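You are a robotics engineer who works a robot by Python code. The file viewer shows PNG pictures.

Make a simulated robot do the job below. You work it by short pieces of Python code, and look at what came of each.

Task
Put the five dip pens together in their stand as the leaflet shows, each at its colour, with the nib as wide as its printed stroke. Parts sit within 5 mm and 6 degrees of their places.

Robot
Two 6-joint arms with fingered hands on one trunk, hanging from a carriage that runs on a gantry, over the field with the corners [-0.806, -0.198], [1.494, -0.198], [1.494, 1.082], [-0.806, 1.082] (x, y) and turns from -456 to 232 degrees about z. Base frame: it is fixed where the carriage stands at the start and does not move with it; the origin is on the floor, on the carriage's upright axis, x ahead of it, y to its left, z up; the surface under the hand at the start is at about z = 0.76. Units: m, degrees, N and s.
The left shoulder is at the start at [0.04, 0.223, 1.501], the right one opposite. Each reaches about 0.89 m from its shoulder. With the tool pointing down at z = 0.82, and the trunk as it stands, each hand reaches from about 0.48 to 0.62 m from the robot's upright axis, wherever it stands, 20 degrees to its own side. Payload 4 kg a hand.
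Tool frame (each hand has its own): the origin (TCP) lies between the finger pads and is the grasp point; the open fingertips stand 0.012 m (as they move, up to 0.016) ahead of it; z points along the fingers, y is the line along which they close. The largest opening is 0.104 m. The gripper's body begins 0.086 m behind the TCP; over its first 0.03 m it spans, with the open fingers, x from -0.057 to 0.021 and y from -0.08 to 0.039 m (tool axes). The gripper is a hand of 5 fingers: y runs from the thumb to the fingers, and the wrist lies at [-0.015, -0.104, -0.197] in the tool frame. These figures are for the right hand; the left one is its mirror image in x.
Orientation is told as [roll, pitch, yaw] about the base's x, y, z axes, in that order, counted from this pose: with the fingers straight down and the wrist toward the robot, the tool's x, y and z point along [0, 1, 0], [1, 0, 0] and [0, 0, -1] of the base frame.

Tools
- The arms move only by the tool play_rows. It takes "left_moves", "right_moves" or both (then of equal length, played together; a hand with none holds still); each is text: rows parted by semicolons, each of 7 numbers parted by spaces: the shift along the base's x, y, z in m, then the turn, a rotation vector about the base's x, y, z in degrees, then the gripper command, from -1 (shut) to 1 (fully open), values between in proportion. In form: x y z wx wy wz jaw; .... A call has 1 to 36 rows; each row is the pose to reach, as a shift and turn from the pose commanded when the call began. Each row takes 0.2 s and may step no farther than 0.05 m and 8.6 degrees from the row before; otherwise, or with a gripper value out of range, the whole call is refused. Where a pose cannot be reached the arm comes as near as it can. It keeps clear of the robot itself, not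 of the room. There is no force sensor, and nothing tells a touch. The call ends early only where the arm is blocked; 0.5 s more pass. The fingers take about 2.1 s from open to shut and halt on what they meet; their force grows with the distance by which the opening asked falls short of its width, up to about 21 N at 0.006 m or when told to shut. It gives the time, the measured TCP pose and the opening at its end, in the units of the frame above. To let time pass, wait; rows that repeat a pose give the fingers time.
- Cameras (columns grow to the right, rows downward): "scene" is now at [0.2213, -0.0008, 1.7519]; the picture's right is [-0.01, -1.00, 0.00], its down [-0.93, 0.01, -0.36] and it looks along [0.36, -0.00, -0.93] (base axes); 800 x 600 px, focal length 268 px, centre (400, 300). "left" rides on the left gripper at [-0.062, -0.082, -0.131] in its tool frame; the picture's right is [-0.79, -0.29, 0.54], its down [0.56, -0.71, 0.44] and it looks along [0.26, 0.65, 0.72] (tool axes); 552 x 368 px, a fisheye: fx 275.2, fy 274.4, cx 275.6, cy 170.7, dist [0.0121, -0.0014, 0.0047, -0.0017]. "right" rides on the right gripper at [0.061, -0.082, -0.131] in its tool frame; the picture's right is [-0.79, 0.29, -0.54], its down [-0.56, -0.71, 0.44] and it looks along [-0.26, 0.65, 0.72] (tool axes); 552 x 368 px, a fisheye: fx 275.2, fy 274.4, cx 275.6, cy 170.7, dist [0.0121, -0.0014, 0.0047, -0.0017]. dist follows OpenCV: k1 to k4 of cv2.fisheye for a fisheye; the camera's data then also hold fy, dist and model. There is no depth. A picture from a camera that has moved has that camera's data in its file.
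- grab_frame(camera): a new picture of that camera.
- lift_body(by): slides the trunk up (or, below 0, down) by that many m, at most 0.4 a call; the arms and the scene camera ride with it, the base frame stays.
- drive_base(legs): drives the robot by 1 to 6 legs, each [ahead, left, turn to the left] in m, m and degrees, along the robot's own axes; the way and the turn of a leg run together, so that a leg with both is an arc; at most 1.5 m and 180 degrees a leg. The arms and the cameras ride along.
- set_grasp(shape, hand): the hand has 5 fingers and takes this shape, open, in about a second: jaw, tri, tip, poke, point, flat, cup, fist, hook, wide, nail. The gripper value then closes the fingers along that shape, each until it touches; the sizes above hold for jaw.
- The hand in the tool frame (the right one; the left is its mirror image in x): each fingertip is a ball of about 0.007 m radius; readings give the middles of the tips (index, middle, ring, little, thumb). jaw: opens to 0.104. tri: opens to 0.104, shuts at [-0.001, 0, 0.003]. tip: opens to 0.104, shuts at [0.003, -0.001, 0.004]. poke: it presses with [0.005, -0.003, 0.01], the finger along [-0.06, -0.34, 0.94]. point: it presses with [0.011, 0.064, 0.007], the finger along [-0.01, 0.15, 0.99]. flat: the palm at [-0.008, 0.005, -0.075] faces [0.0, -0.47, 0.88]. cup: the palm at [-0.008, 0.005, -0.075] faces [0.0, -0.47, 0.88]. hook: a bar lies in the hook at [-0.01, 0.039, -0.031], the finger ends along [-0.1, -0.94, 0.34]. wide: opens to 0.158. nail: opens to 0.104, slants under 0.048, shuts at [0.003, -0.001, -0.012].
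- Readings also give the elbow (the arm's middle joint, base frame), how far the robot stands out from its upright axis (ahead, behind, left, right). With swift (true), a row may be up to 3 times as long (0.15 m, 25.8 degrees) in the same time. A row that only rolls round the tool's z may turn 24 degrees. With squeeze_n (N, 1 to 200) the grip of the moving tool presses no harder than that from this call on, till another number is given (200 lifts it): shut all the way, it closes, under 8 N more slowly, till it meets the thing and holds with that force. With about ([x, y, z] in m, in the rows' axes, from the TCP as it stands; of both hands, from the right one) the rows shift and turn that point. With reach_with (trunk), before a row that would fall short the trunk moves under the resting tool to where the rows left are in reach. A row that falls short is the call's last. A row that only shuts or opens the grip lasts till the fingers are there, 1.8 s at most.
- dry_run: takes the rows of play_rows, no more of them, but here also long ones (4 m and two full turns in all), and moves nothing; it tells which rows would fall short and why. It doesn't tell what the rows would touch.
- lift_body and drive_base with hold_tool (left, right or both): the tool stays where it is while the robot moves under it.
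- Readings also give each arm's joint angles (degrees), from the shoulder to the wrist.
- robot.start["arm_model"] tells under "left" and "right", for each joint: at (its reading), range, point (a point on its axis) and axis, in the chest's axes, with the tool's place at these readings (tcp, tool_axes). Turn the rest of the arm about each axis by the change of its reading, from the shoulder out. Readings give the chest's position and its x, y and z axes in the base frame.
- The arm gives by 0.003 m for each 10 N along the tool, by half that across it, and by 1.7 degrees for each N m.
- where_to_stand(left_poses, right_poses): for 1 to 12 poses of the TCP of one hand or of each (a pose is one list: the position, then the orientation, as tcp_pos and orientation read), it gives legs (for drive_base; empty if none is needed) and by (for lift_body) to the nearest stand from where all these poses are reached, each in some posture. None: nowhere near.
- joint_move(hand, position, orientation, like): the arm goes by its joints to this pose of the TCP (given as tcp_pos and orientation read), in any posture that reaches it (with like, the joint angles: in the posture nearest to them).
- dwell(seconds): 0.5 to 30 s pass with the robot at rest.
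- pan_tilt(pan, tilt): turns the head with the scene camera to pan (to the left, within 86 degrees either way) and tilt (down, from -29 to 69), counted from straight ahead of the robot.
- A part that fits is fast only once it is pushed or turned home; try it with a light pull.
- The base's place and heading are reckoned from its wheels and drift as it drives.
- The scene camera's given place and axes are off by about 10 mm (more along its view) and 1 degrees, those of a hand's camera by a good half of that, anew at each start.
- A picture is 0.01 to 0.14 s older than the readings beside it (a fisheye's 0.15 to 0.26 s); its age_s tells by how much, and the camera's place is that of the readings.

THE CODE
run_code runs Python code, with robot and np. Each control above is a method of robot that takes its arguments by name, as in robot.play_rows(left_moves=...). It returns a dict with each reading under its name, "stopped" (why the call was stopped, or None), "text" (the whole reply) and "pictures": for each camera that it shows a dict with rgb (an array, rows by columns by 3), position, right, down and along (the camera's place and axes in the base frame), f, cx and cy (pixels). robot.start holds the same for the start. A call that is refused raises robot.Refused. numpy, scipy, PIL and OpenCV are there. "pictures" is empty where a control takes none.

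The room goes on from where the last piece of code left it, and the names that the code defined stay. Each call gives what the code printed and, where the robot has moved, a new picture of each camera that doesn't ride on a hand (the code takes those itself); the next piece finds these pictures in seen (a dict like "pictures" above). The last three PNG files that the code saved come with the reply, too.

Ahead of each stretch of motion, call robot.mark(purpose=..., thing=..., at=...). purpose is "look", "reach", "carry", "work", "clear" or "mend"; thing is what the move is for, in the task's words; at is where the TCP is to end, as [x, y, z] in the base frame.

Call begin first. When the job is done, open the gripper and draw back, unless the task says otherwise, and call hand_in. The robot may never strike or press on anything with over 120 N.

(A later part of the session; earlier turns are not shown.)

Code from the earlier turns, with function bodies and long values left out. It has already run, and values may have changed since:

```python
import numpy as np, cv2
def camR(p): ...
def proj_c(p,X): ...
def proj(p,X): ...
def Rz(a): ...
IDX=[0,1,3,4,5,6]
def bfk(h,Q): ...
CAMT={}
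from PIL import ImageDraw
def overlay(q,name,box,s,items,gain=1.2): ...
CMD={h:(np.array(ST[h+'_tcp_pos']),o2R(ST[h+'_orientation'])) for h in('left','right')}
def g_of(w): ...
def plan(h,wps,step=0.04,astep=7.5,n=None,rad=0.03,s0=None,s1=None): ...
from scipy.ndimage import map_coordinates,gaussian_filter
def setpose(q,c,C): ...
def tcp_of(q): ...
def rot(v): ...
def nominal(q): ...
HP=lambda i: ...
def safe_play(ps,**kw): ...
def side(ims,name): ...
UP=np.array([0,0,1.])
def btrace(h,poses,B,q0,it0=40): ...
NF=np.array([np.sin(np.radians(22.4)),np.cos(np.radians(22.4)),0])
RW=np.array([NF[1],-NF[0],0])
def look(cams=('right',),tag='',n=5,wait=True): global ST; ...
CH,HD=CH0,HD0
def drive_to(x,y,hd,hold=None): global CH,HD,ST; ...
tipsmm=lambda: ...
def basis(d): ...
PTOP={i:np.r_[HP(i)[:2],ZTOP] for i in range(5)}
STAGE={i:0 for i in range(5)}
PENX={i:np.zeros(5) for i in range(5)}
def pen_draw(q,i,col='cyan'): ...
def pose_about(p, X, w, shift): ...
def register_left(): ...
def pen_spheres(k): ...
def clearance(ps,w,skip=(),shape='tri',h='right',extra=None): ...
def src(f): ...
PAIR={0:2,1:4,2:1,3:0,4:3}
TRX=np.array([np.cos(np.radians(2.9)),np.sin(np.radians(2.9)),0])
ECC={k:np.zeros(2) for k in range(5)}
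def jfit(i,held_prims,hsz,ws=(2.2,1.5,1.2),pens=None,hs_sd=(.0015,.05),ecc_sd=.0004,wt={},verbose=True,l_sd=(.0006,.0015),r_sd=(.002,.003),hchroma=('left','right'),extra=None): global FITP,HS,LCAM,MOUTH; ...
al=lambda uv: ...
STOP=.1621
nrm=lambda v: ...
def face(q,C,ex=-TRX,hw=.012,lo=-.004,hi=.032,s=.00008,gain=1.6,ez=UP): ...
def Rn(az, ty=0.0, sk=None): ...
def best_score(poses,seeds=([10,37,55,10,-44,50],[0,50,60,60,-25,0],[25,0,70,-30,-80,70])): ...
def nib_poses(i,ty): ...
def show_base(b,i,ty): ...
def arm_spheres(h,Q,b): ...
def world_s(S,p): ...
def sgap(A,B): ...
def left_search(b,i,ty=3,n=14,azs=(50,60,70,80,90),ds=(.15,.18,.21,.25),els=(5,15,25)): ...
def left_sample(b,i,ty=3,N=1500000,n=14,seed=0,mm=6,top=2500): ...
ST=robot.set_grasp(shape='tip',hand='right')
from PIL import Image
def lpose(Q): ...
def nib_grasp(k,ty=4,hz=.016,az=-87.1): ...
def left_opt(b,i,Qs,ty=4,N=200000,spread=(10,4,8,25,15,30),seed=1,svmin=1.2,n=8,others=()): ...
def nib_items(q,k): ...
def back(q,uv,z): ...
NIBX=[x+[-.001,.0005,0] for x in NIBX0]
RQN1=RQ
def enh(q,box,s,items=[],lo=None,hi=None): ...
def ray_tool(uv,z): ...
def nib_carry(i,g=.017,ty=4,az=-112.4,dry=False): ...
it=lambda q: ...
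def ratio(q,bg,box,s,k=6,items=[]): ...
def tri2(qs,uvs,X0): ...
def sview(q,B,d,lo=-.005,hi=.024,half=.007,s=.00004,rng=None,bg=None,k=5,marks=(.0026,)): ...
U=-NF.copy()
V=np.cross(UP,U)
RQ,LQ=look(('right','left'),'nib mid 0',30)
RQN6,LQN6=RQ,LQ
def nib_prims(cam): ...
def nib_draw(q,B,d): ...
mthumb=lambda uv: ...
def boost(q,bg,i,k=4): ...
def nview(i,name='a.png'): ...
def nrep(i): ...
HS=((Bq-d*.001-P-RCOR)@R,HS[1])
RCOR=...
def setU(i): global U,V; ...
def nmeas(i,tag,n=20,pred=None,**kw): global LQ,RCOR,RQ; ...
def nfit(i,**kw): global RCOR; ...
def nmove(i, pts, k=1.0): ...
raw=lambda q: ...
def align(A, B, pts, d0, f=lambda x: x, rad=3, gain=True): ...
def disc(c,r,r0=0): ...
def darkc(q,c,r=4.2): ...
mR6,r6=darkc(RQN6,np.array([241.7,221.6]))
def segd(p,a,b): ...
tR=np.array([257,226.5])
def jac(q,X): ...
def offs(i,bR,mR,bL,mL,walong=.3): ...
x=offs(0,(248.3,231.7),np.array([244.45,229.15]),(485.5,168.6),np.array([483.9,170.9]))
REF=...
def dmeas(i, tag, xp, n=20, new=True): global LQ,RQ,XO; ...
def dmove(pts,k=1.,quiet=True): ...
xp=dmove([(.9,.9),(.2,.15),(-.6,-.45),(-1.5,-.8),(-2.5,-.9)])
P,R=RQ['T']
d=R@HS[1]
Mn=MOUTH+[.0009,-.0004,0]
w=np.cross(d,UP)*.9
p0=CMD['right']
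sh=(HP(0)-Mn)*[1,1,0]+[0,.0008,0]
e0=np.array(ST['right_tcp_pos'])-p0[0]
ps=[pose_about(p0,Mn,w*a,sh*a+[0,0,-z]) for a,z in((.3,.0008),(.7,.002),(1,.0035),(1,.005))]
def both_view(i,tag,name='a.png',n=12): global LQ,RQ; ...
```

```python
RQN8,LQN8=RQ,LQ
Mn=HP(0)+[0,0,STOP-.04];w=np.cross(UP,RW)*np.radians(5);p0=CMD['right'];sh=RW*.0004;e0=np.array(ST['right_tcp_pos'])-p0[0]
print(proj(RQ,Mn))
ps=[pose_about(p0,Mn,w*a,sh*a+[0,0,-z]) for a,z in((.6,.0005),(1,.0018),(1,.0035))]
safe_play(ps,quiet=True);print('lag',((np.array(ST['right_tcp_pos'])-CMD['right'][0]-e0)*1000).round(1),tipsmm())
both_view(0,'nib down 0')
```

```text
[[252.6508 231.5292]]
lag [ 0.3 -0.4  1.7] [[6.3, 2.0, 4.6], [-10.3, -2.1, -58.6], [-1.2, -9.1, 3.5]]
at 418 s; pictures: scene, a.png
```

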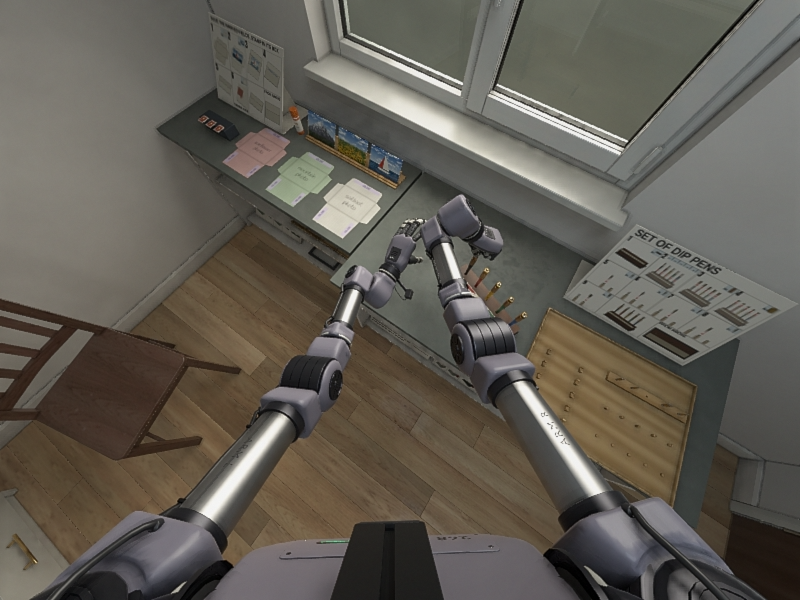

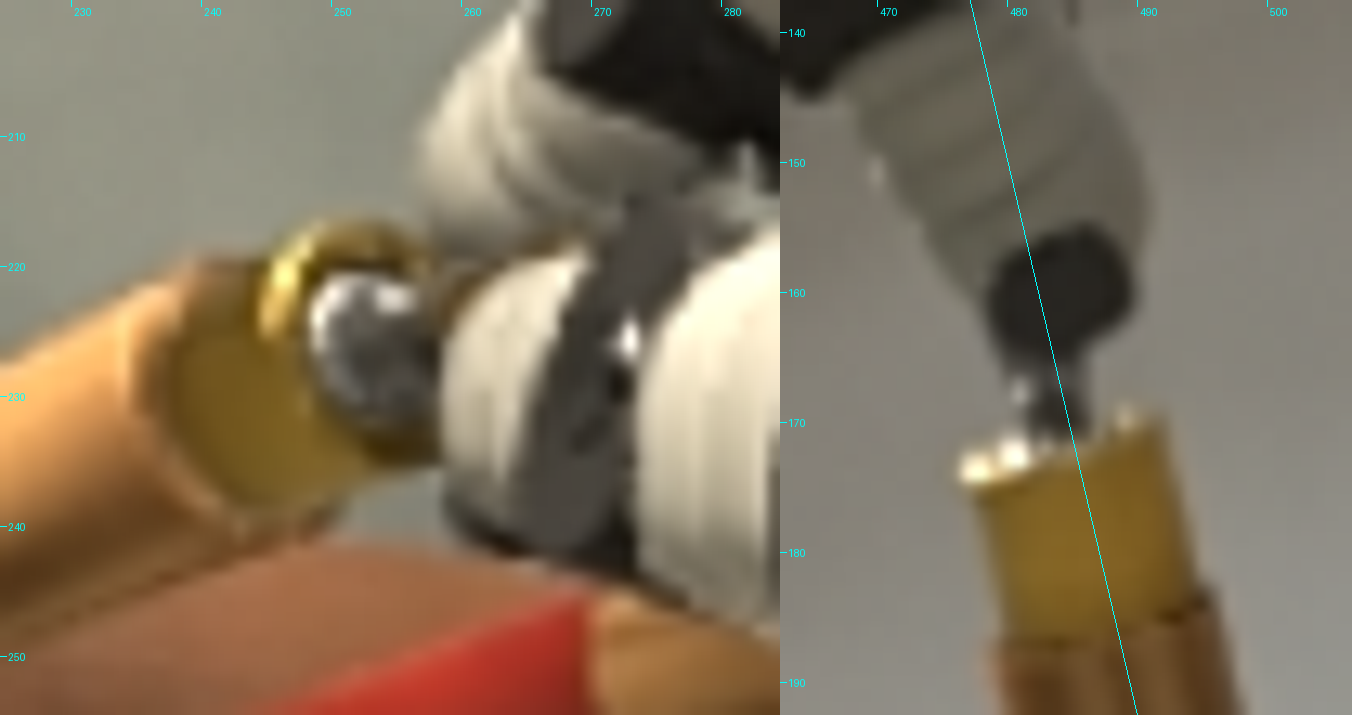

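```python
RQN9,LQN9=RQ,LQ
def penfit(i,pens=None):
    global RCOR
    RCOR=np.array([0,-.002,0.]);pens=pens or [i]
    for k in pens: PENX[k]=np.zeros(5)
    ECC[i]=np.zeros(2)
    jfit(i,None,None,ws=(4,2.5,1.6,1.2),pens=pens,l_sd=(.0002,.001),wt={('r','m'):0},ecc_sd=.0001,r_sd=(.0015,.003));RCOR=FITP[0]['r'][:3]
    print('cam',(FITP[0]['r']*1000).round(1),{k:((PTOP[k]-HP(k))[:2]*1000).round(1).tolist() for k in pens})
    c=proj(LQ,HP(i)+[0,0,.07])[0].astype(int)
    side([overlay(RQ,None,(180,205,340,290),6,sum([pen_draw(RQ,k) for k in pens],[]),1.3),overlay(LQ,None,(c[0]-45,c[1]-85,c[0]+45,c[1]+85),4,sum([pen_draw(LQ,k) for k in pens],[]),1.3)],'b.png')
penfit(0,[0,1])
```

```text
cam [-1.3 -0.9 -3.9 -1.6 -2.8  1.2] {0: [0.7, -2.0], 1: [2.6, 1.9]}
at 418 s; pictures: b.png
```

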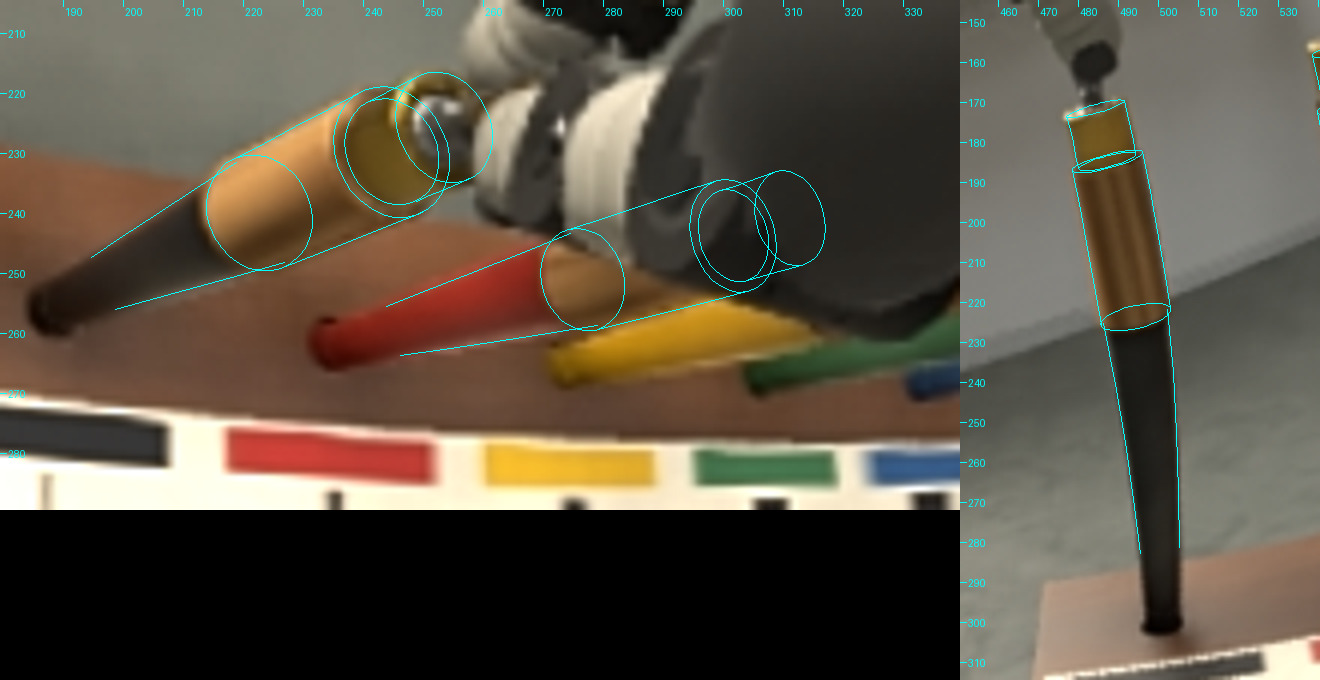

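```python
p0=CMD['right'];z0=ST['right_tcp_pos'][2];e0=np.array(ST['right_tcp_pos'])-p0[0]
safe_play([(p0[0]+[0,.0006,-z],p0[1]) for z in(.0015,.003,.004,.004)],quiet=True);print('lag',((np.array(ST['right_tcp_pos'])-CMD['right'][0]-e0)*1000).round(1),tipsmm())
both_view(0,'nib pressed 0','b.png',n=8);RQN10,LQN10=RQ,LQ
```

```text
lag [ 1.1 -1.2  3.4] [[6.3, 2.0, 4.6], [-10.3, -2.1, -58.6], [-0.3, -8.1, 1.8]]
at 420 s; pictures: scene, b.png
```

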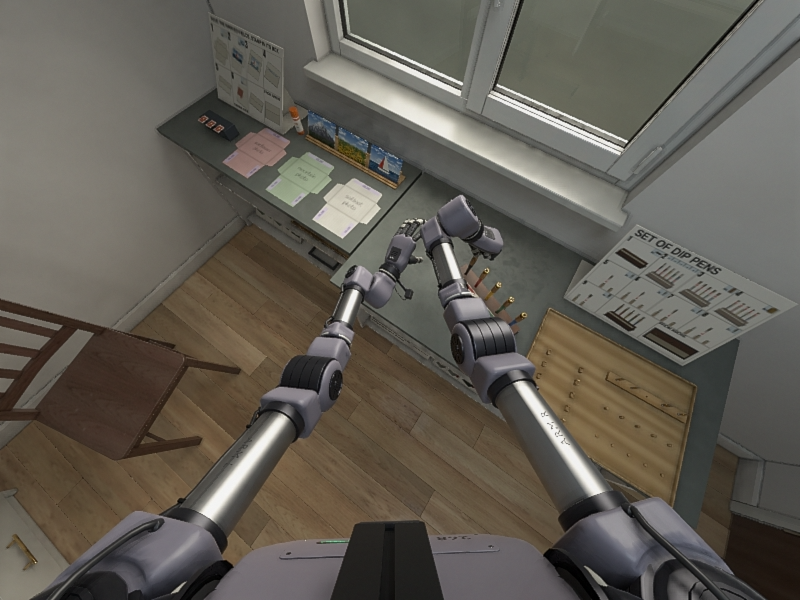

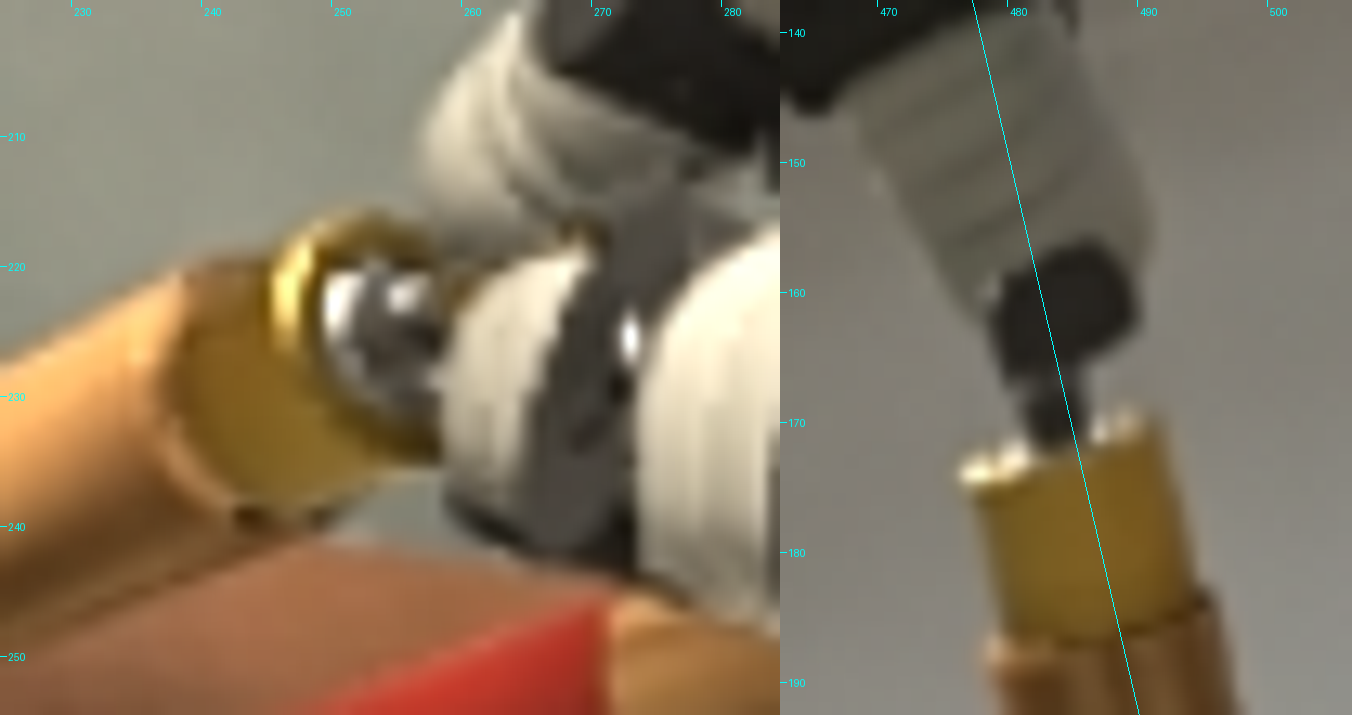

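```python
P0,Rc=CMD['right']
safe_play([(P0+[0,-.0003,.005],Rc),(P0+[0,-.0005,.0095],Rc)],quiet=True);print(tipsmm(),(np.array(ST['right_tcp_pos'])-CMD['right'][0])*1000)
both_view(0,'nib pulled 0','b.png',n=8);RQN11,LQN11=RQ,LQ
```

```text
[[5.4, 3.1, 4.6], [-10.3, -2.1, -58.6], [-0.1, -7.8, 2.4]] [ 6.1323  3.8838 -2.7383]
at 421 s; pictures: scene, b.png
```

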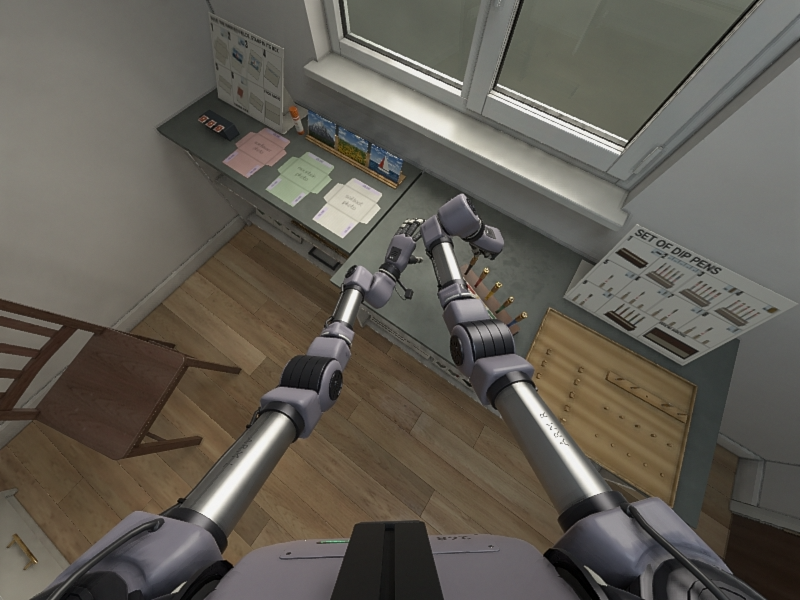

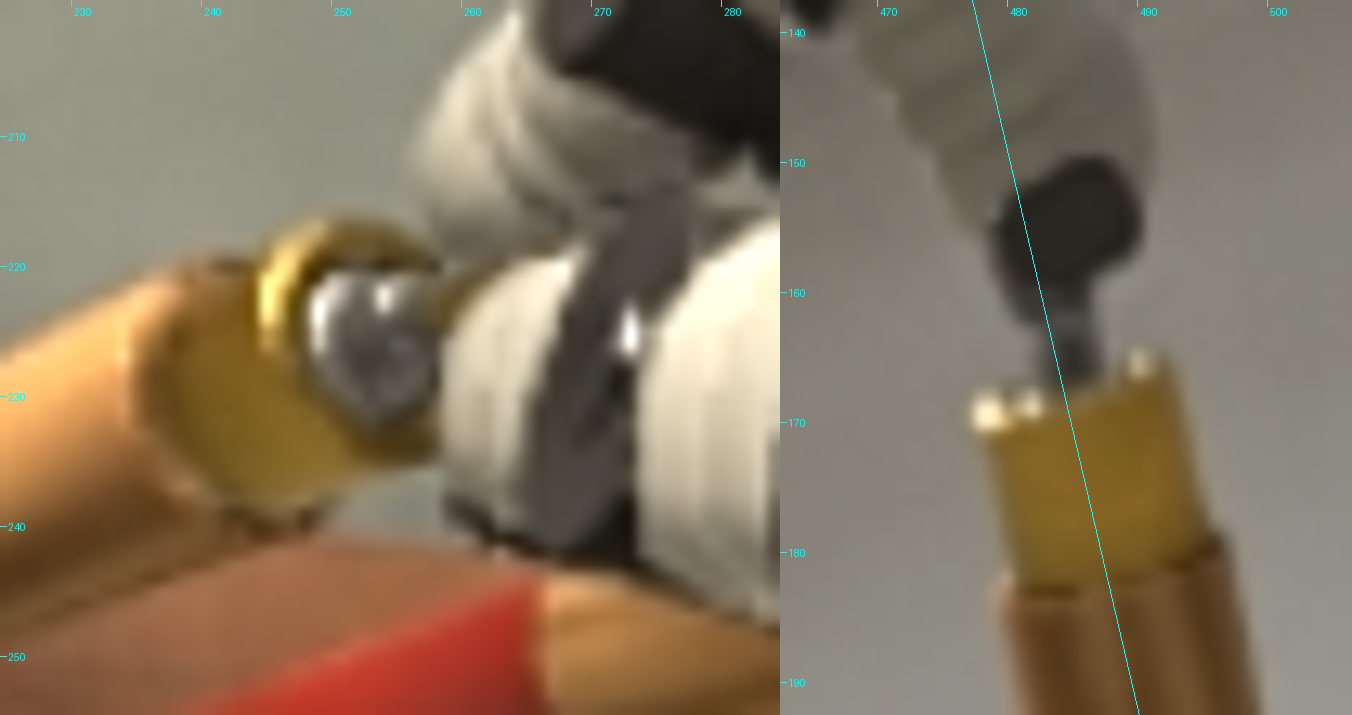

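```python
P0,Rc=CMD['right'];P1=P0+[.0003,.0008,-.0045]
robot.mark(purpose="clear",thing="1 mm nib",at=list(P1+[0,0,.04]))
safe_play([(P1,Rc),(P1,Rc)],rj=[-1,g_of(.018)],quiet=True);print(tipsmm())
both_view(0,'nib released 0','b.png',n=20);RQN12,LQN12=RQ,LQ
side([overlay(RQ,None,(240,195,300,245),16,[],1.5)],'a.png')
```

```text
[[7.4, 15.2, 4.4], [-9.8, -4.5, -47.2], [-0.3, -17.0, 2.6]]
at 423 s; pictures: scene, b.png, a.png
```

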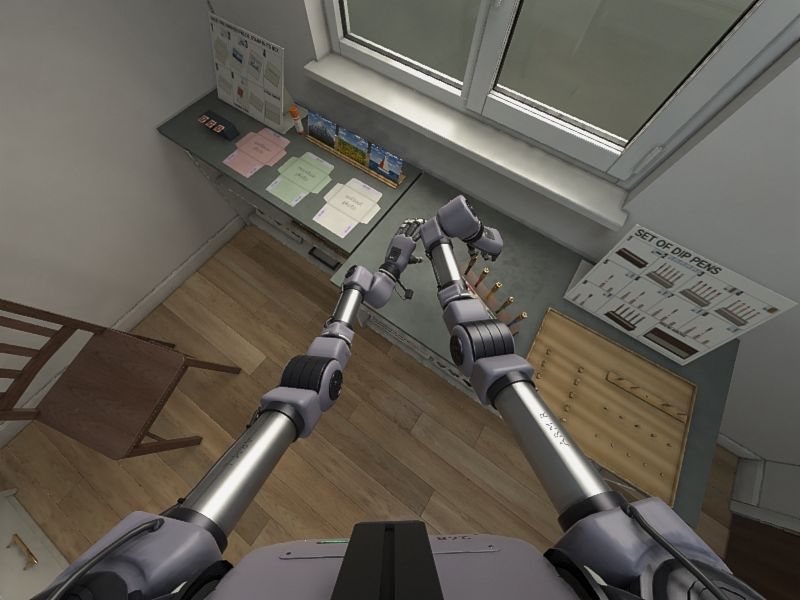

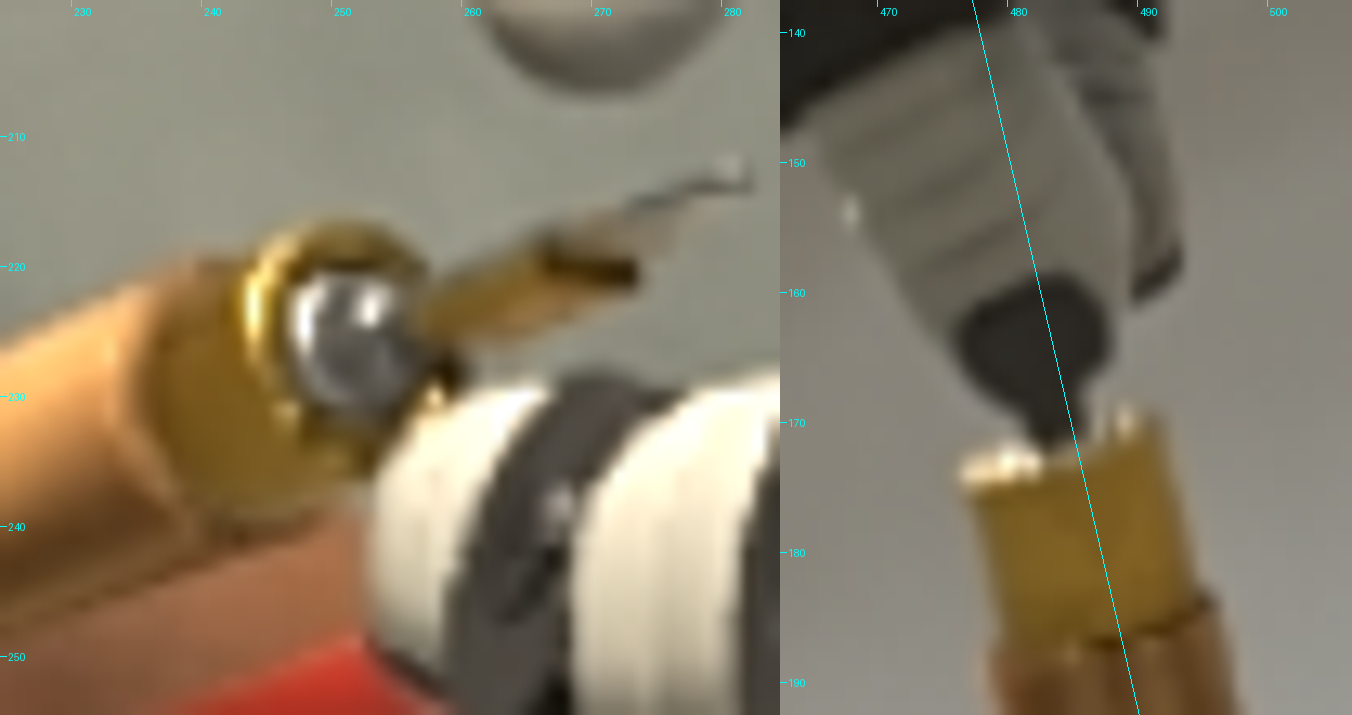

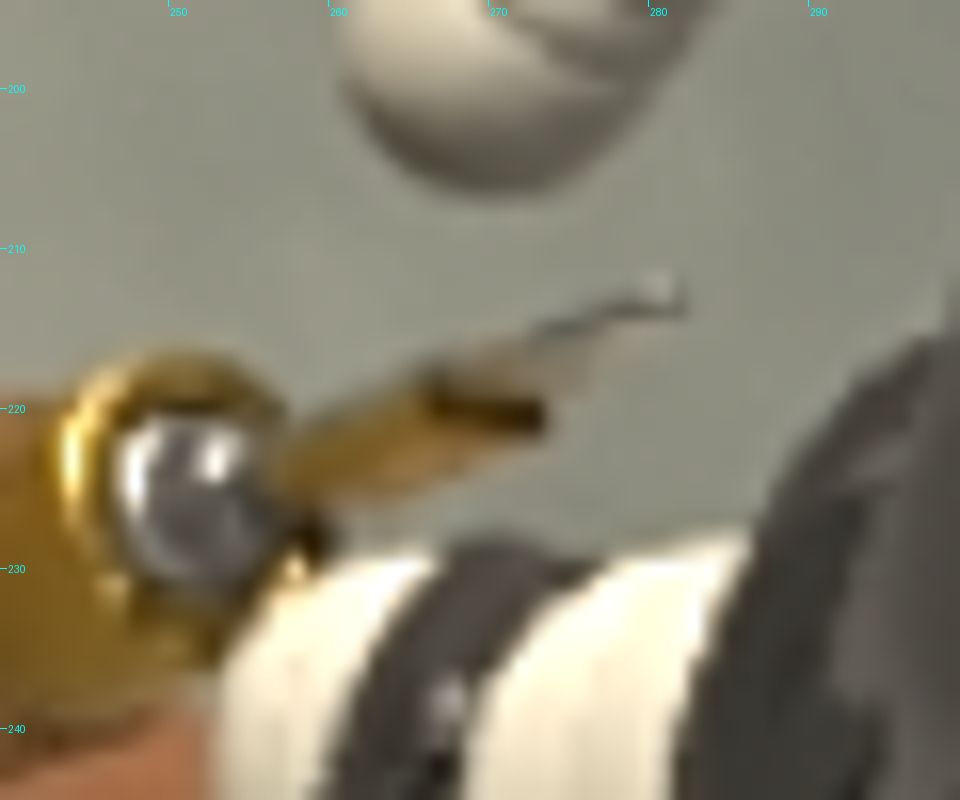

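```python
def topview(q,C,ex,hw=.011,s=.00004,gain=1.6):
    ey=np.cross(UP,ex);us=np.arange(-hw,hw,s);vs=np.arange(-.007,.007,s);Uu,Vv=np.meshgrid(us,vs);uv=proj(q,C-Uu.reshape(-1,1)*ex+Vv.reshape(-1,1)*ey)
    im=np.stack([map_coordinates(raw(q)[...,c].astype(float),[uv[:,1],uv[:,0]],order=3,cval=0) for c in range(3)],-1).reshape(*Uu.shape,3);a=Image.fromarray(np.clip(im*gain,0,255).astype(np.uint8));D_=ImageDraw.Draw(a)
    for v in np.arange(-.006,.0061,.002):
        for u in np.arange(-.01,.0101,.002): x,y=(u+hw)/s,(v+.007)/s;D_.line([x-1,y,x+1,y],fill='cyan')
    return a,im,us,vs
def darkaxis(q,C,ex):
    a,im,us,vs=topview(q,C,ex);I=im.mean(2);Uu,Vv=np.meshgrid(us,vs);m=np.hypot(Uu/1.4,Vv)<.0028;out=[]
    for t in(12,18,24):
        w=np.clip(I[m].min()+t-I,0,None)*m;c=np.array([(w*Uu).sum(),(w*Vv).sum()])/w.sum();X=np.stack([Uu-c[0],Vv-c[1]]);Cv=np.einsum('iab,jab,ab->ij',X,X,w);ev,evec=np.linalg.eigh(Cv);e=evec[:,1]*np.sign(evec[0,1]);out.append(round(np.degrees(np.arctan2(-e[1],e[0])),1))
    print(out);return a
nominal(RQN12);nominal(RQN1)
side([darkaxis(RQN12,back(RQN12,np.array([269.8,220.]),.929+.0195),RW),darkaxis(RQN1,back(RQN1,np.array([273.3,216.9]),.775+.0195),TRX),topview(RQN1,NIBX[1]+[0,0,.031],TRX)[0]],'a.png')
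print(ST['right_orientation'],RQN1['rd']['right_orientation'])
```

```text
[np.float64(4.7), np.float64(3.8), np.float64(3.4)]
[np.float64(2.8), np.float64(0.8), np.float64(-0.2)]
[-5.4, -1.2, -135.7] [-3.5, -1.5, -110.9]
at 423 s; pictures: a.png
```

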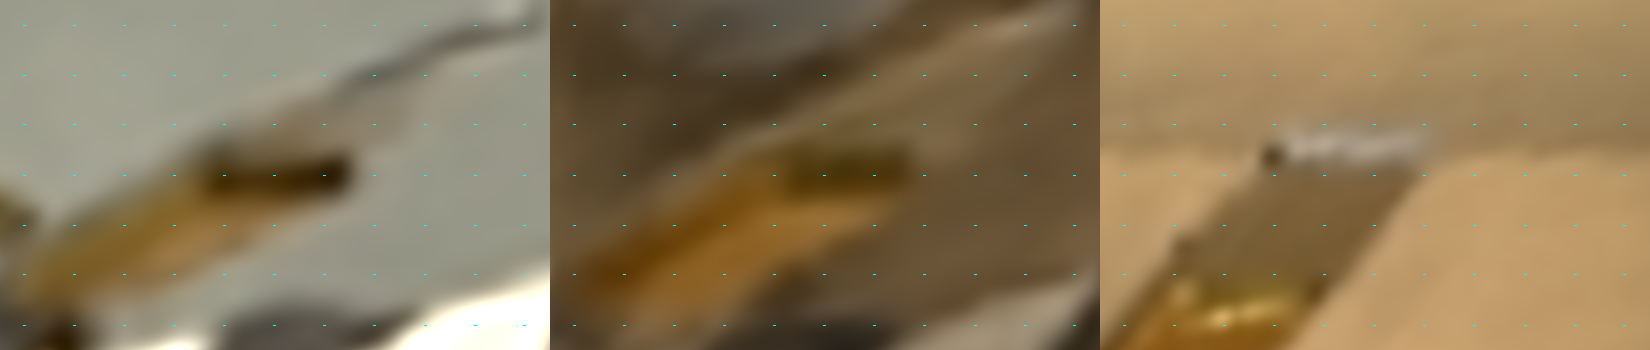

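```python
STAGE[0]=3;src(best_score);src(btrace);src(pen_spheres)
def nib_poses(i,ty):
    k=PAIR[i];R1_=Rn(-87.1,ty);R2_=Rn(-112.4,ty);R3_=rot(np.cross(UP,-NF)*np.radians(12))@R2_
    return [(NIBX[k]+[-.003,0,.019],R1_),(NIBX[k]+[0,0,.07],R1_),(np.array([NIBX[k][0]+.08,-.23,.895]),Rn(-95,ty)),(np.array([.17,-.23,.96]),Rn(-106,ty)),(HP(4)+[-.02,-.02,.18],R3_),(HP(i)+[0,0,.17],R3_),(HP(i)+[0,0,.145],R3_),(HP(i)+[0,0,.14],R2_)]
Bs=np.array([[x,y,z,h] for x in np.arange(.26,.42,.015) for y in np.arange(.40,.54,.015) for z in(1.389,) for h in np.arange(-64,-38,3)])
sc=[]
for i in range(1,5):
    M,SV,QS=btrace('right',nib_poses(i,4),Bs,[10,37,55,10,-44,50]);sc.append((M.min(0),SV.min(0)))
Mm=np.min([s[0] for s in sc],0);Sm=np.min([s[1] for s in sc],0);S_=np.minimum(Mm/12,Sm/3.2)
for j in np.argsort(-S_)[:12]: print(Bs[j].round(3),Mm[j].round(1),Sm[j].round(1))
```

```text
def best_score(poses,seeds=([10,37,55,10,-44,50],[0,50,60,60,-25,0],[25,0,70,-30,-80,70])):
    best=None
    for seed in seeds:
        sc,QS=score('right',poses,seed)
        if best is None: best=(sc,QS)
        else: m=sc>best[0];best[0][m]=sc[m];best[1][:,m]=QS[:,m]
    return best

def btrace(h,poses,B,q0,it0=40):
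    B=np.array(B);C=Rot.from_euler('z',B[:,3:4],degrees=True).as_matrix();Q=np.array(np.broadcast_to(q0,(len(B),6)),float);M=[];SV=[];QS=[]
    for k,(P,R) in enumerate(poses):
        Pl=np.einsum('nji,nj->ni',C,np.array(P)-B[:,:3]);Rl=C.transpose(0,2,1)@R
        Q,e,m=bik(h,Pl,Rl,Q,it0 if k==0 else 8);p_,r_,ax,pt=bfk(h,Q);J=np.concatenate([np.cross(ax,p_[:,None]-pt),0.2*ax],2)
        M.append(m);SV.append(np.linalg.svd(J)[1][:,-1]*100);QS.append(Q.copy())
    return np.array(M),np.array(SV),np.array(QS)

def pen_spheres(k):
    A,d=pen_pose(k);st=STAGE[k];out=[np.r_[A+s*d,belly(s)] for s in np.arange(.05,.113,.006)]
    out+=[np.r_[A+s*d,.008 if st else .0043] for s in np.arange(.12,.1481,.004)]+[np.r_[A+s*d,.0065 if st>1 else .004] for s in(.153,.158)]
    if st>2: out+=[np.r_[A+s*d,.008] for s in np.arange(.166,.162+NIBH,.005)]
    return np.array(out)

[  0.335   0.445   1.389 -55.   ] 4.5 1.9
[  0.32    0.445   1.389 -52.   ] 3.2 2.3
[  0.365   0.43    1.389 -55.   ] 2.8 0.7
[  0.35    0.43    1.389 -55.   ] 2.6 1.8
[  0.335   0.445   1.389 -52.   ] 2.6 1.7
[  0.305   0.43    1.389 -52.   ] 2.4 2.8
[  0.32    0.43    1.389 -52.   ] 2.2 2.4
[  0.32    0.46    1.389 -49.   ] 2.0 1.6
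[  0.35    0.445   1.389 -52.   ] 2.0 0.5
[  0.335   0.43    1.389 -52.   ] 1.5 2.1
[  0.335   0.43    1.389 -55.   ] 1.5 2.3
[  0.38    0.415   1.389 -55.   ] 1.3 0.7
at 423 s; pictures: none, as the robot has not moved
```

```python
for i in range(1,5): show_base(np.array([.335,.445,1.389,-55]),i,4)
Bs=np.array([[x,y,z,h] for x in np.arange(.26,.42,.02) for y in np.arange(.40,.56,.02) for z in(1.33,1.36,1.389,1.42) for h in np.arange(-64,-38,3)])
sc=[]
for i in range(1,5):
    M,SV,QS=btrace('right',nib_poses(i,4),Bs,[10,37,55,10,-44,50]);sc.append((M.min(0),SV.min(0)))
for sel in([0,1,2,3],[0],[1,2,3]):
    Mm=np.min([sc[s][0] for s in sel],0);Sm=np.min([sc[s][1] for s in sel],0);S_=np.minimum(Mm/12,Sm/3.2);print(sel)
    for j in np.argsort(-S_)[:6]: print(Bs[j].round(3),Mm[j].round(1),Sm[j].round(1))
```

```text
[  0.335   0.445   1.389 -55.   ] pen 1 tilt 4 margin [19. 40. 38. 22.  5. 12.  8.  9.] sv [ 1.9  3.2  5.1  9.6 11.6  4.4  3.1  4.3]
      [ -3.  48.  34.  43. -18.  25.] [-22.  56.  55.  32. -22.  53.] [  26.   -0.   84.  -31. -110.   68.] [ 49. -14.  28. -47. -86.  98.]
[  0.335   0.445   1.389 -55.   ] pen 2 tilt 4 margin [50. 42. 50. 22.  5. 14. 14.  7.] sv [ 6.   6.6  8.1  9.6 11.6  8.3  7.8  8.2]
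      [-15.  42.  65.   5. -35.  68.] [-24.  50.  78.   9. -42.  75.] [  26.   -0.   84.  -31. -110.   68.] [ 36. -12.  53. -49. -92.  87.]
[  0.335   0.445   1.389 -55.   ] pen 3 tilt 4 margin [53. 46. 45. 22.  5.  9. 13.  5.] sv [ 7.   7.9  9.   9.6 11.6 10.7 10.3 10.3]
      [-13.  38.  70.  -0. -41.  69.] [-20.  45.  82.   5. -49.  73.] [  26.   -0.   84.  -31. -110.   68.] [ 27. -11.  69. -49. -95.  80.]
[  0.335   0.445   1.389 -55.   ] pen 4 tilt 4 margin [33. 40. 42. 22.  5.  6.  9.  4.] sv [ 3.5  4.2  6.   9.6 11.6 11.9 11.8 11.6]
      [-12.  47.  48.  21. -22.  53.] [-26.  55.  64.  20. -27.  68.] [  26.   -0.   84.  -31. -110.   68.] [ 19.  -8.  82. -47. -96.  75.]
[0, 1, 2, 3]
[  0.3    0.42   1.42 -49.  ] 4.4 1.9
[  0.34    0.44    1.389 -55.   ] 4.0 1.9
[  0.32   0.42   1.42 -49.  ] 3.6 1.4
[  0.3    0.44   1.42 -46.  ] 3.4 1.4
[  0.36   0.46   1.36 -58.  ] 3.6 0.8
[  0.28   0.42   1.42 -46.  ] 2.9 1.8
[0]
[  0.32   0.42   1.42 -52.  ] 5.9 1.7
[  0.3    0.4    1.42 -52.  ] 5.7 2.3
[  0.32   0.4    1.42 -52.  ] 5.0 1.9
[  0.34    0.44    1.389 -55.   ] 4.4 1.9
[  0.3    0.42   1.42 -49.  ] 4.4 1.9
[  0.36   0.44   1.36 -61.  ] 4.3 2.6
[1, 2, 3]
[  0.26   0.46   1.42 -49.  ] 8.6 3.1
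[  0.32    0.48    1.389 -55.   ] 8.4 3.2
[  0.3     0.48    1.389 -55.   ] 8.4 3.1
[  0.3    0.46   1.42 -52.  ] 8.3 3.0
[  0.32   0.46   1.42 -52.  ] 8.7 2.2
[  0.34   0.5    1.36 -58.  ] 8.3 2.6
at 423 s; pictures: none, as the robot has not moved
```

```python
def nib_poses(i,ty):
    k=PAIR[i];R1_=Rn(-87.1,ty);R2_=Rn(-112.4,ty);R3_=rot(np.cross(UP,-NF)*np.radians(12))@R2_
    return [(NIBX[k]+[-.003,0,.019],R1_),(NIBX[k]+[0,0,.07],R1_),(np.array([NIBX[k][0]+.08,-.23,.895]),Rn(-95,ty)),(np.array([.17,-.23,.95]),Rn(-104,ty)),(HP(4)+[-.03,-.05,.17],Rn(-108,ty)),(HP(i)+[0,0,.165],R3_),(HP(i)+[0,0,.145],R3_),(HP(i)+[0,0,.14],R2_)]
Bs=np.array([[x,y,z,h] for x in np.arange(.28,.37,.01) for y in np.arange(.42,.50,.01) for z in(1.389,) for h in np.arange(-62,-46,2)])
sc=[]
for i in range(1,5):
    M,SV,QS=btrace('right',nib_poses(i,4),Bs,[10,37,55,10,-44,50]);sc.append((M.min(0),SV.min(0)))
Mm=np.min([s[0] for s in sc],0);Sm=np.min([s[1] for s in sc],0);S_=np.minimum(Mm/8,Sm/2.5)
for j in np.argsort(-S_)[:8]: print(Bs[j].round(3),Mm[j].round(1),Sm[j].round(1),[s[0][j].round() for s in sc])
bA=Bs[np.argmax(S_)]
for i in range(1,5): show_base(bA,i,4)
Qc=np.array(ST['left_joint angles'])[IDX];p_,r_,_,_=bfk('left',Qc[None]);Pw=bA[:3]+Rz(bA[3])@p_[0];Rw=Rz(bA[3])@r_[0];c=Pw+Rw@CAMT['left'][0];Cm=Rw@CAMT['left'][1];print(Pw)
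for i in range(5): v=c-HP(i)-[0,0,.125];print(i,np.linalg.norm(v).round(3),np.degrees(np.arctan2(v[1],v[0])).round(),proj_c(LQ,((HP(i)+np.outer([.16,.125,.02],UP))-c)@Cm).round().tolist())
print('1,2');o12=left_opt(bA,1,np.array([35,-12,34,120,-40,-115.]),others=(2,),n=5,spread=(14,5,12,30,25,35))
print('1..4');o14=left_opt(bA,2,np.array([35,-12,34,120,-40,-115.]),others=(1,3,4),n=5,spread=(14,5,12,30,25,35),N=500000)
```

```text
[  0.34    0.44    1.389 -54.   ] 5.2 1.8 [np.float64(10.0), np.float64(7.0), np.float64(5.0), np.float64(5.0)]
[  0.32    0.45    1.389 -52.   ] 5.0 2.1 [np.float64(7.0), np.float64(10.0), np.float64(8.0), np.float64(5.0)]
[  0.33    0.45    1.389 -54.   ] 4.9 1.8 [np.float64(5.0), np.float64(9.0), np.float64(7.0), np.float64(6.0)]
[  0.31    0.44    1.389 -52.   ] 4.9 2.6 [np.float64(7.0), np.float64(8.0), np.float64(6.0), np.float64(5.0)]
[  0.33    0.45    1.389 -52.   ] 4.6 1.7 [np.float64(12.0), np.float64(11.0), np.float64(8.0), np.float64(5.0)]
[  0.32    0.44    1.389 -52.   ] 4.5 2.3 [np.float64(11.0), np.float64(8.0), np.float64(6.0), np.float64(4.0)]
[  0.33    0.44    1.389 -54.   ] 4.3 2.2 [np.float64(10.0), np.float64(7.0), np.float64(4.0), np.float64(4.0)]
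[  0.32    0.46    1.389 -50.   ] 4.1 1.6 [np.float64(7.0), np.float64(13.0), np.float64(8.0), np.float64(4.0)]
[  0.34    0.44    1.389 -54.   ] pen 1 tilt 4 margin [20. 40. 31. 24. 17. 13. 13. 10.] sv [ 1.8  2.9  4.4  9.3 11.4  5.4  4.6  5.5]
      [ -6.  49.  35.  44. -16.  27.] [-26.  57.  55.  32. -20.  57.] [ 21.   1.  85. -38. -98.  68.] [ 46. -13.  35. -47. -88.  95.]
[  0.34    0.44    1.389 -54.   ] pen 2 tilt 4 margin [48. 38. 50. 24. 17. 13. 14.  7.] sv [ 5.8  6.3  7.5  9.3 11.4  8.9  8.5  8.7]
      [-18.  43.  65.   5. -34.  71.] [-28.  52.  79.   9. -40.  79.] [ 21.   1.  85. -38. -98.  68.] [ 34. -12.  57. -48. -93.  86.]
[  0.34    0.44    1.389 -54.   ] pen 3 tilt 4 margin [50. 42. 45. 24. 17.  9. 11.  5.] sv [ 6.9  7.5  8.5  9.3 11.4 11.  10.7 10.7]
      [-16.  40.  71.  -0. -40.  72.] [-24.  48.  83.   5. -47.  77.] [ 21.   1.  85. -38. -98.  68.] [ 25. -10.  72. -48. -96.  80.]
[  0.34    0.44    1.389 -54.   ] pen 4 tilt 4 margin [34. 36. 36. 24. 17.  5.  8.  6.] sv [ 3.3  3.9  5.3  9.3 11.4 11.6 11.8 11.7]
      [-15.  48.  49.  21. -21.  56.] [-30.  57.  64.  19. -25.  73.] [ 21.   1.  85. -38. -98.  68.] [ 17.  -7.  85. -46. -97.  75.]
[ 0.6563 -0.1667  0.9442]
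0 0.231 82.0 [[402.0, 148.0], [413.0, 190.0], [435.0, 303.0]]
1 0.225 68.0 [[467.0, 128.0], [479.0, 173.0], [496.0, 296.0]]
2 0.232 54.0 [[533.0, 106.0], [546.0, 153.0], [559.0, 284.0]]
3 0.251 41.0 [[593.0, 85.0], [606.0, 133.0], [616.0, 268.0]]
4 0.28 31.0 [[643.0, 67.0], [656.0, 114.0], [665.0, 249.0]]
1,2
0.27 0.237 68.0 11.0 [449. 236.] 50 91 0.89 [  35.  -13.   31.  127.  -37. -107.] 1.2 [ 0.639 -0.159  0.949]
0.274 0.25 73.0 6.0 [429. 231.] 44 90 0.87 [  34.  -12.   29.  133.  -46. -118.] 1.2 [ 0.626 -0.142  0.951]
0.278 0.249 71.0 1.0 [442. 148.] 82 89 0.85 [  33.  -12.   32.  124.  -37. -118.] 1.3 [ 0.644 -0.139  0.91 ]
0.28 0.252 71.0 4.0 [424. 192.] 55 79 0.88 [  33.  -12.   33.  122.  -43. -115.] 1.5 [ 0.628 -0.142  0.936]
0.28 0.263 77.0 0.0 [448. 240.] 50 118 0.85 [  30.  -11.   27.  146.  -58. -139.] 1.3 [ 0.631 -0.113  0.964]
1..4
0.339 0.282 63.0 2.0 [413. 191.] 61 78 0.85 [  31.  -11.   32.  116.  -50. -101.] 1.4 [ 0.59  -0.109  0.917]
0.346 0.3 67.0 1.0 [406. 256.] 59 115 0.83 [  29.  -10.   29.  133.  -61. -108.] 1.3 [ 0.589 -0.085  0.946]
0.348 0.279 60.0 3.0 [407. 190.] 36 72 0.88 [  34.  -12.   34.  109.  -55. -109.] 1.8 [ 0.591 -0.12   0.941]
0.349 0.276 59.0 3.0 [413. 153.] 53 62 0.85 [ 34. -12.  34. 101. -47. -96.] 1.7 [ 0.599 -0.121  0.908]
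0.35 0.295 64.0 0.0 [400. 203.] 62 91 0.85 [  30.  -10.   32.  118.  -56. -105.] 1.6 [ 0.586 -0.096  0.925]
at 423 s; pictures: none, as the robot has not moved
```

```python
P0,Rc=CMD['right'];ps=plan('right',[(P0+[0,-.001,.022],Rc),(P0+[-.012,0,.05],Rc)],step=.02,rad=.012,s0=.3);print(clearance(ps,.018,shape='tip'))
safe_play(ps)
RQ,LQ=look(('right','left'),'black done',15);nominal(RQ);register_left();RQN13,LQN13=RQ,LQ;c=proj(LQ,HP(0)+[0,0,.135])[0].astype(int);c2=proj(RQ,HP(0)+[0,0,.135])[0].astype(int)
side([overlay(RQ,None,(c2[0]-30,c2[1]-25,c2[0]+30,c2[1]+25),13,[],1.5),overlay(LQ,None,(c[0]-25,c[1]-35,c[0]+25,c[1]+30),10,[(proj(LQ,HP(0)+np.outer([.1,.17],UP)),'cyan')],1.5)],'a.png')
robot.mark(purpose="reach",thing="3 mm nib",at=list(nib_grasp(4)[0]))
drive_to(.335,.443,-54.)
```

```text
[-2. -2.  8. 18. 23.]
right n 5 t 424.5 pos [0.5482, -0.2315, 0.9963] err mm [ 5.4  0.8 -2.9] deg [-0.34  0.26  0.22] w 0.0171 q [44.7, -10.4, 0.0, 47.3, -45.9, -95.4, 84.1] chest [0.4064, 0.4362, 1.3894]
None [0.338, 0.4438, -54.2] [0.3367, 0.4428, 1.3887] []
left [ 3.3  3.9 -2.3] [-0.   -0.4   0.44]
right [ 4.7 -0.1 -2.7] [-0.34  0.26  0.42]
at 426 s; pictures: scene, a.png
```

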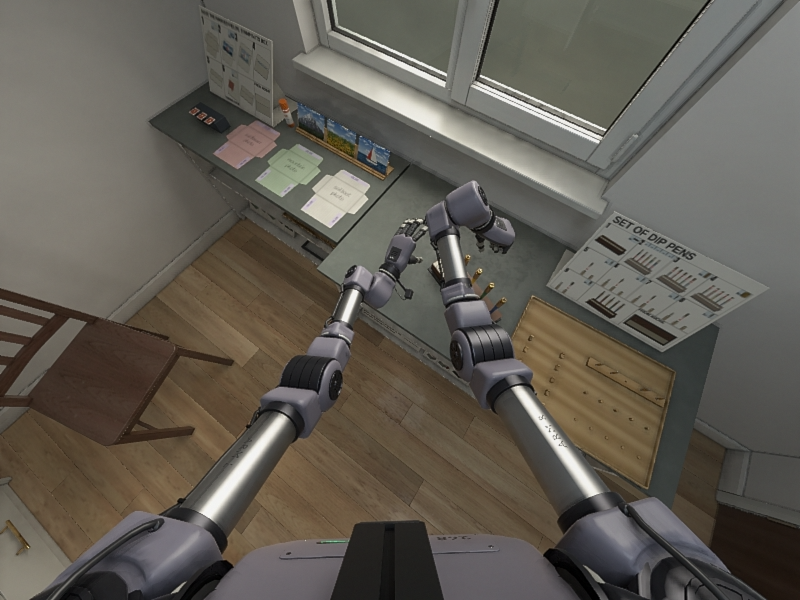

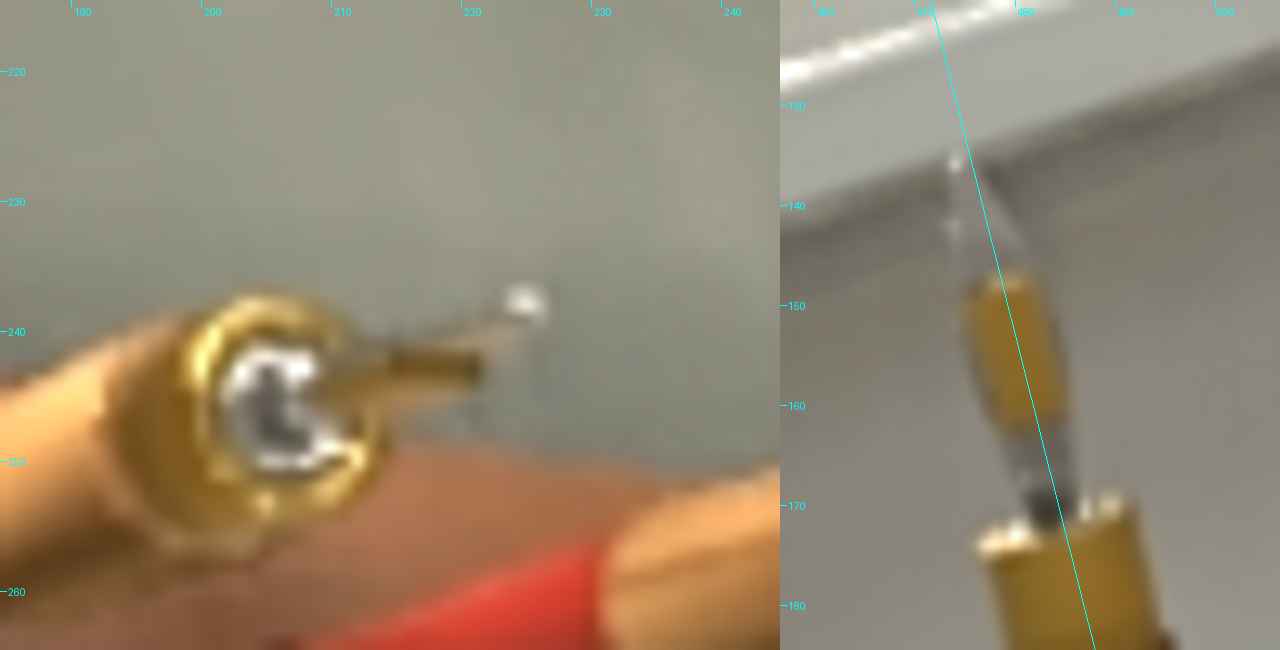

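```python
b=np.r_[CH,HD];print(b)
RQ,LQ=look(('right','left'),'base A',20);nominal(RQ);nominal(LQ);LCAM=(LQ['position'].copy(),camR(LQ));RCOR=np.zeros(3);RQN14=RQ
for k in range(5): PENX[k]=np.zeros(5);ECC[k]=np.zeros(2)
c2=proj(RQ,HP(0)+[0,0,.142])[0];print(c2)
side([overlay(RQ,None,(40,190,330,330),3.5,sum([pen_draw(RQ,i) for i in range(5)],[]),1.3),overlay(LQ,None,(380,120,552,320),3.4,sum([pen_draw(LQ,i) for i in range(3)],[]),1.3)],'a.png')
nominal(RQN13);c2=c2.astype(int)
side([darkaxis(RQN13,back(RQN13,np.array([218,242.5]),.929+.0195),RW),topview(RQ,HP(0)+[0,0,.1417],RW)[0],overlay(RQ,None,(c2[0]-18,c2[1]-15,c2[0]+18,c2[1]+15),14,[],1.5)],'b.png')
```

```text
[  0.338    0.4438   1.3887 -54.2   ]
[127.7865 251.0409]
[np.float64(5.1), np.float64(5.3), np.float64(5.3)]
at 427 s; pictures: scene, a.png, b.png
```

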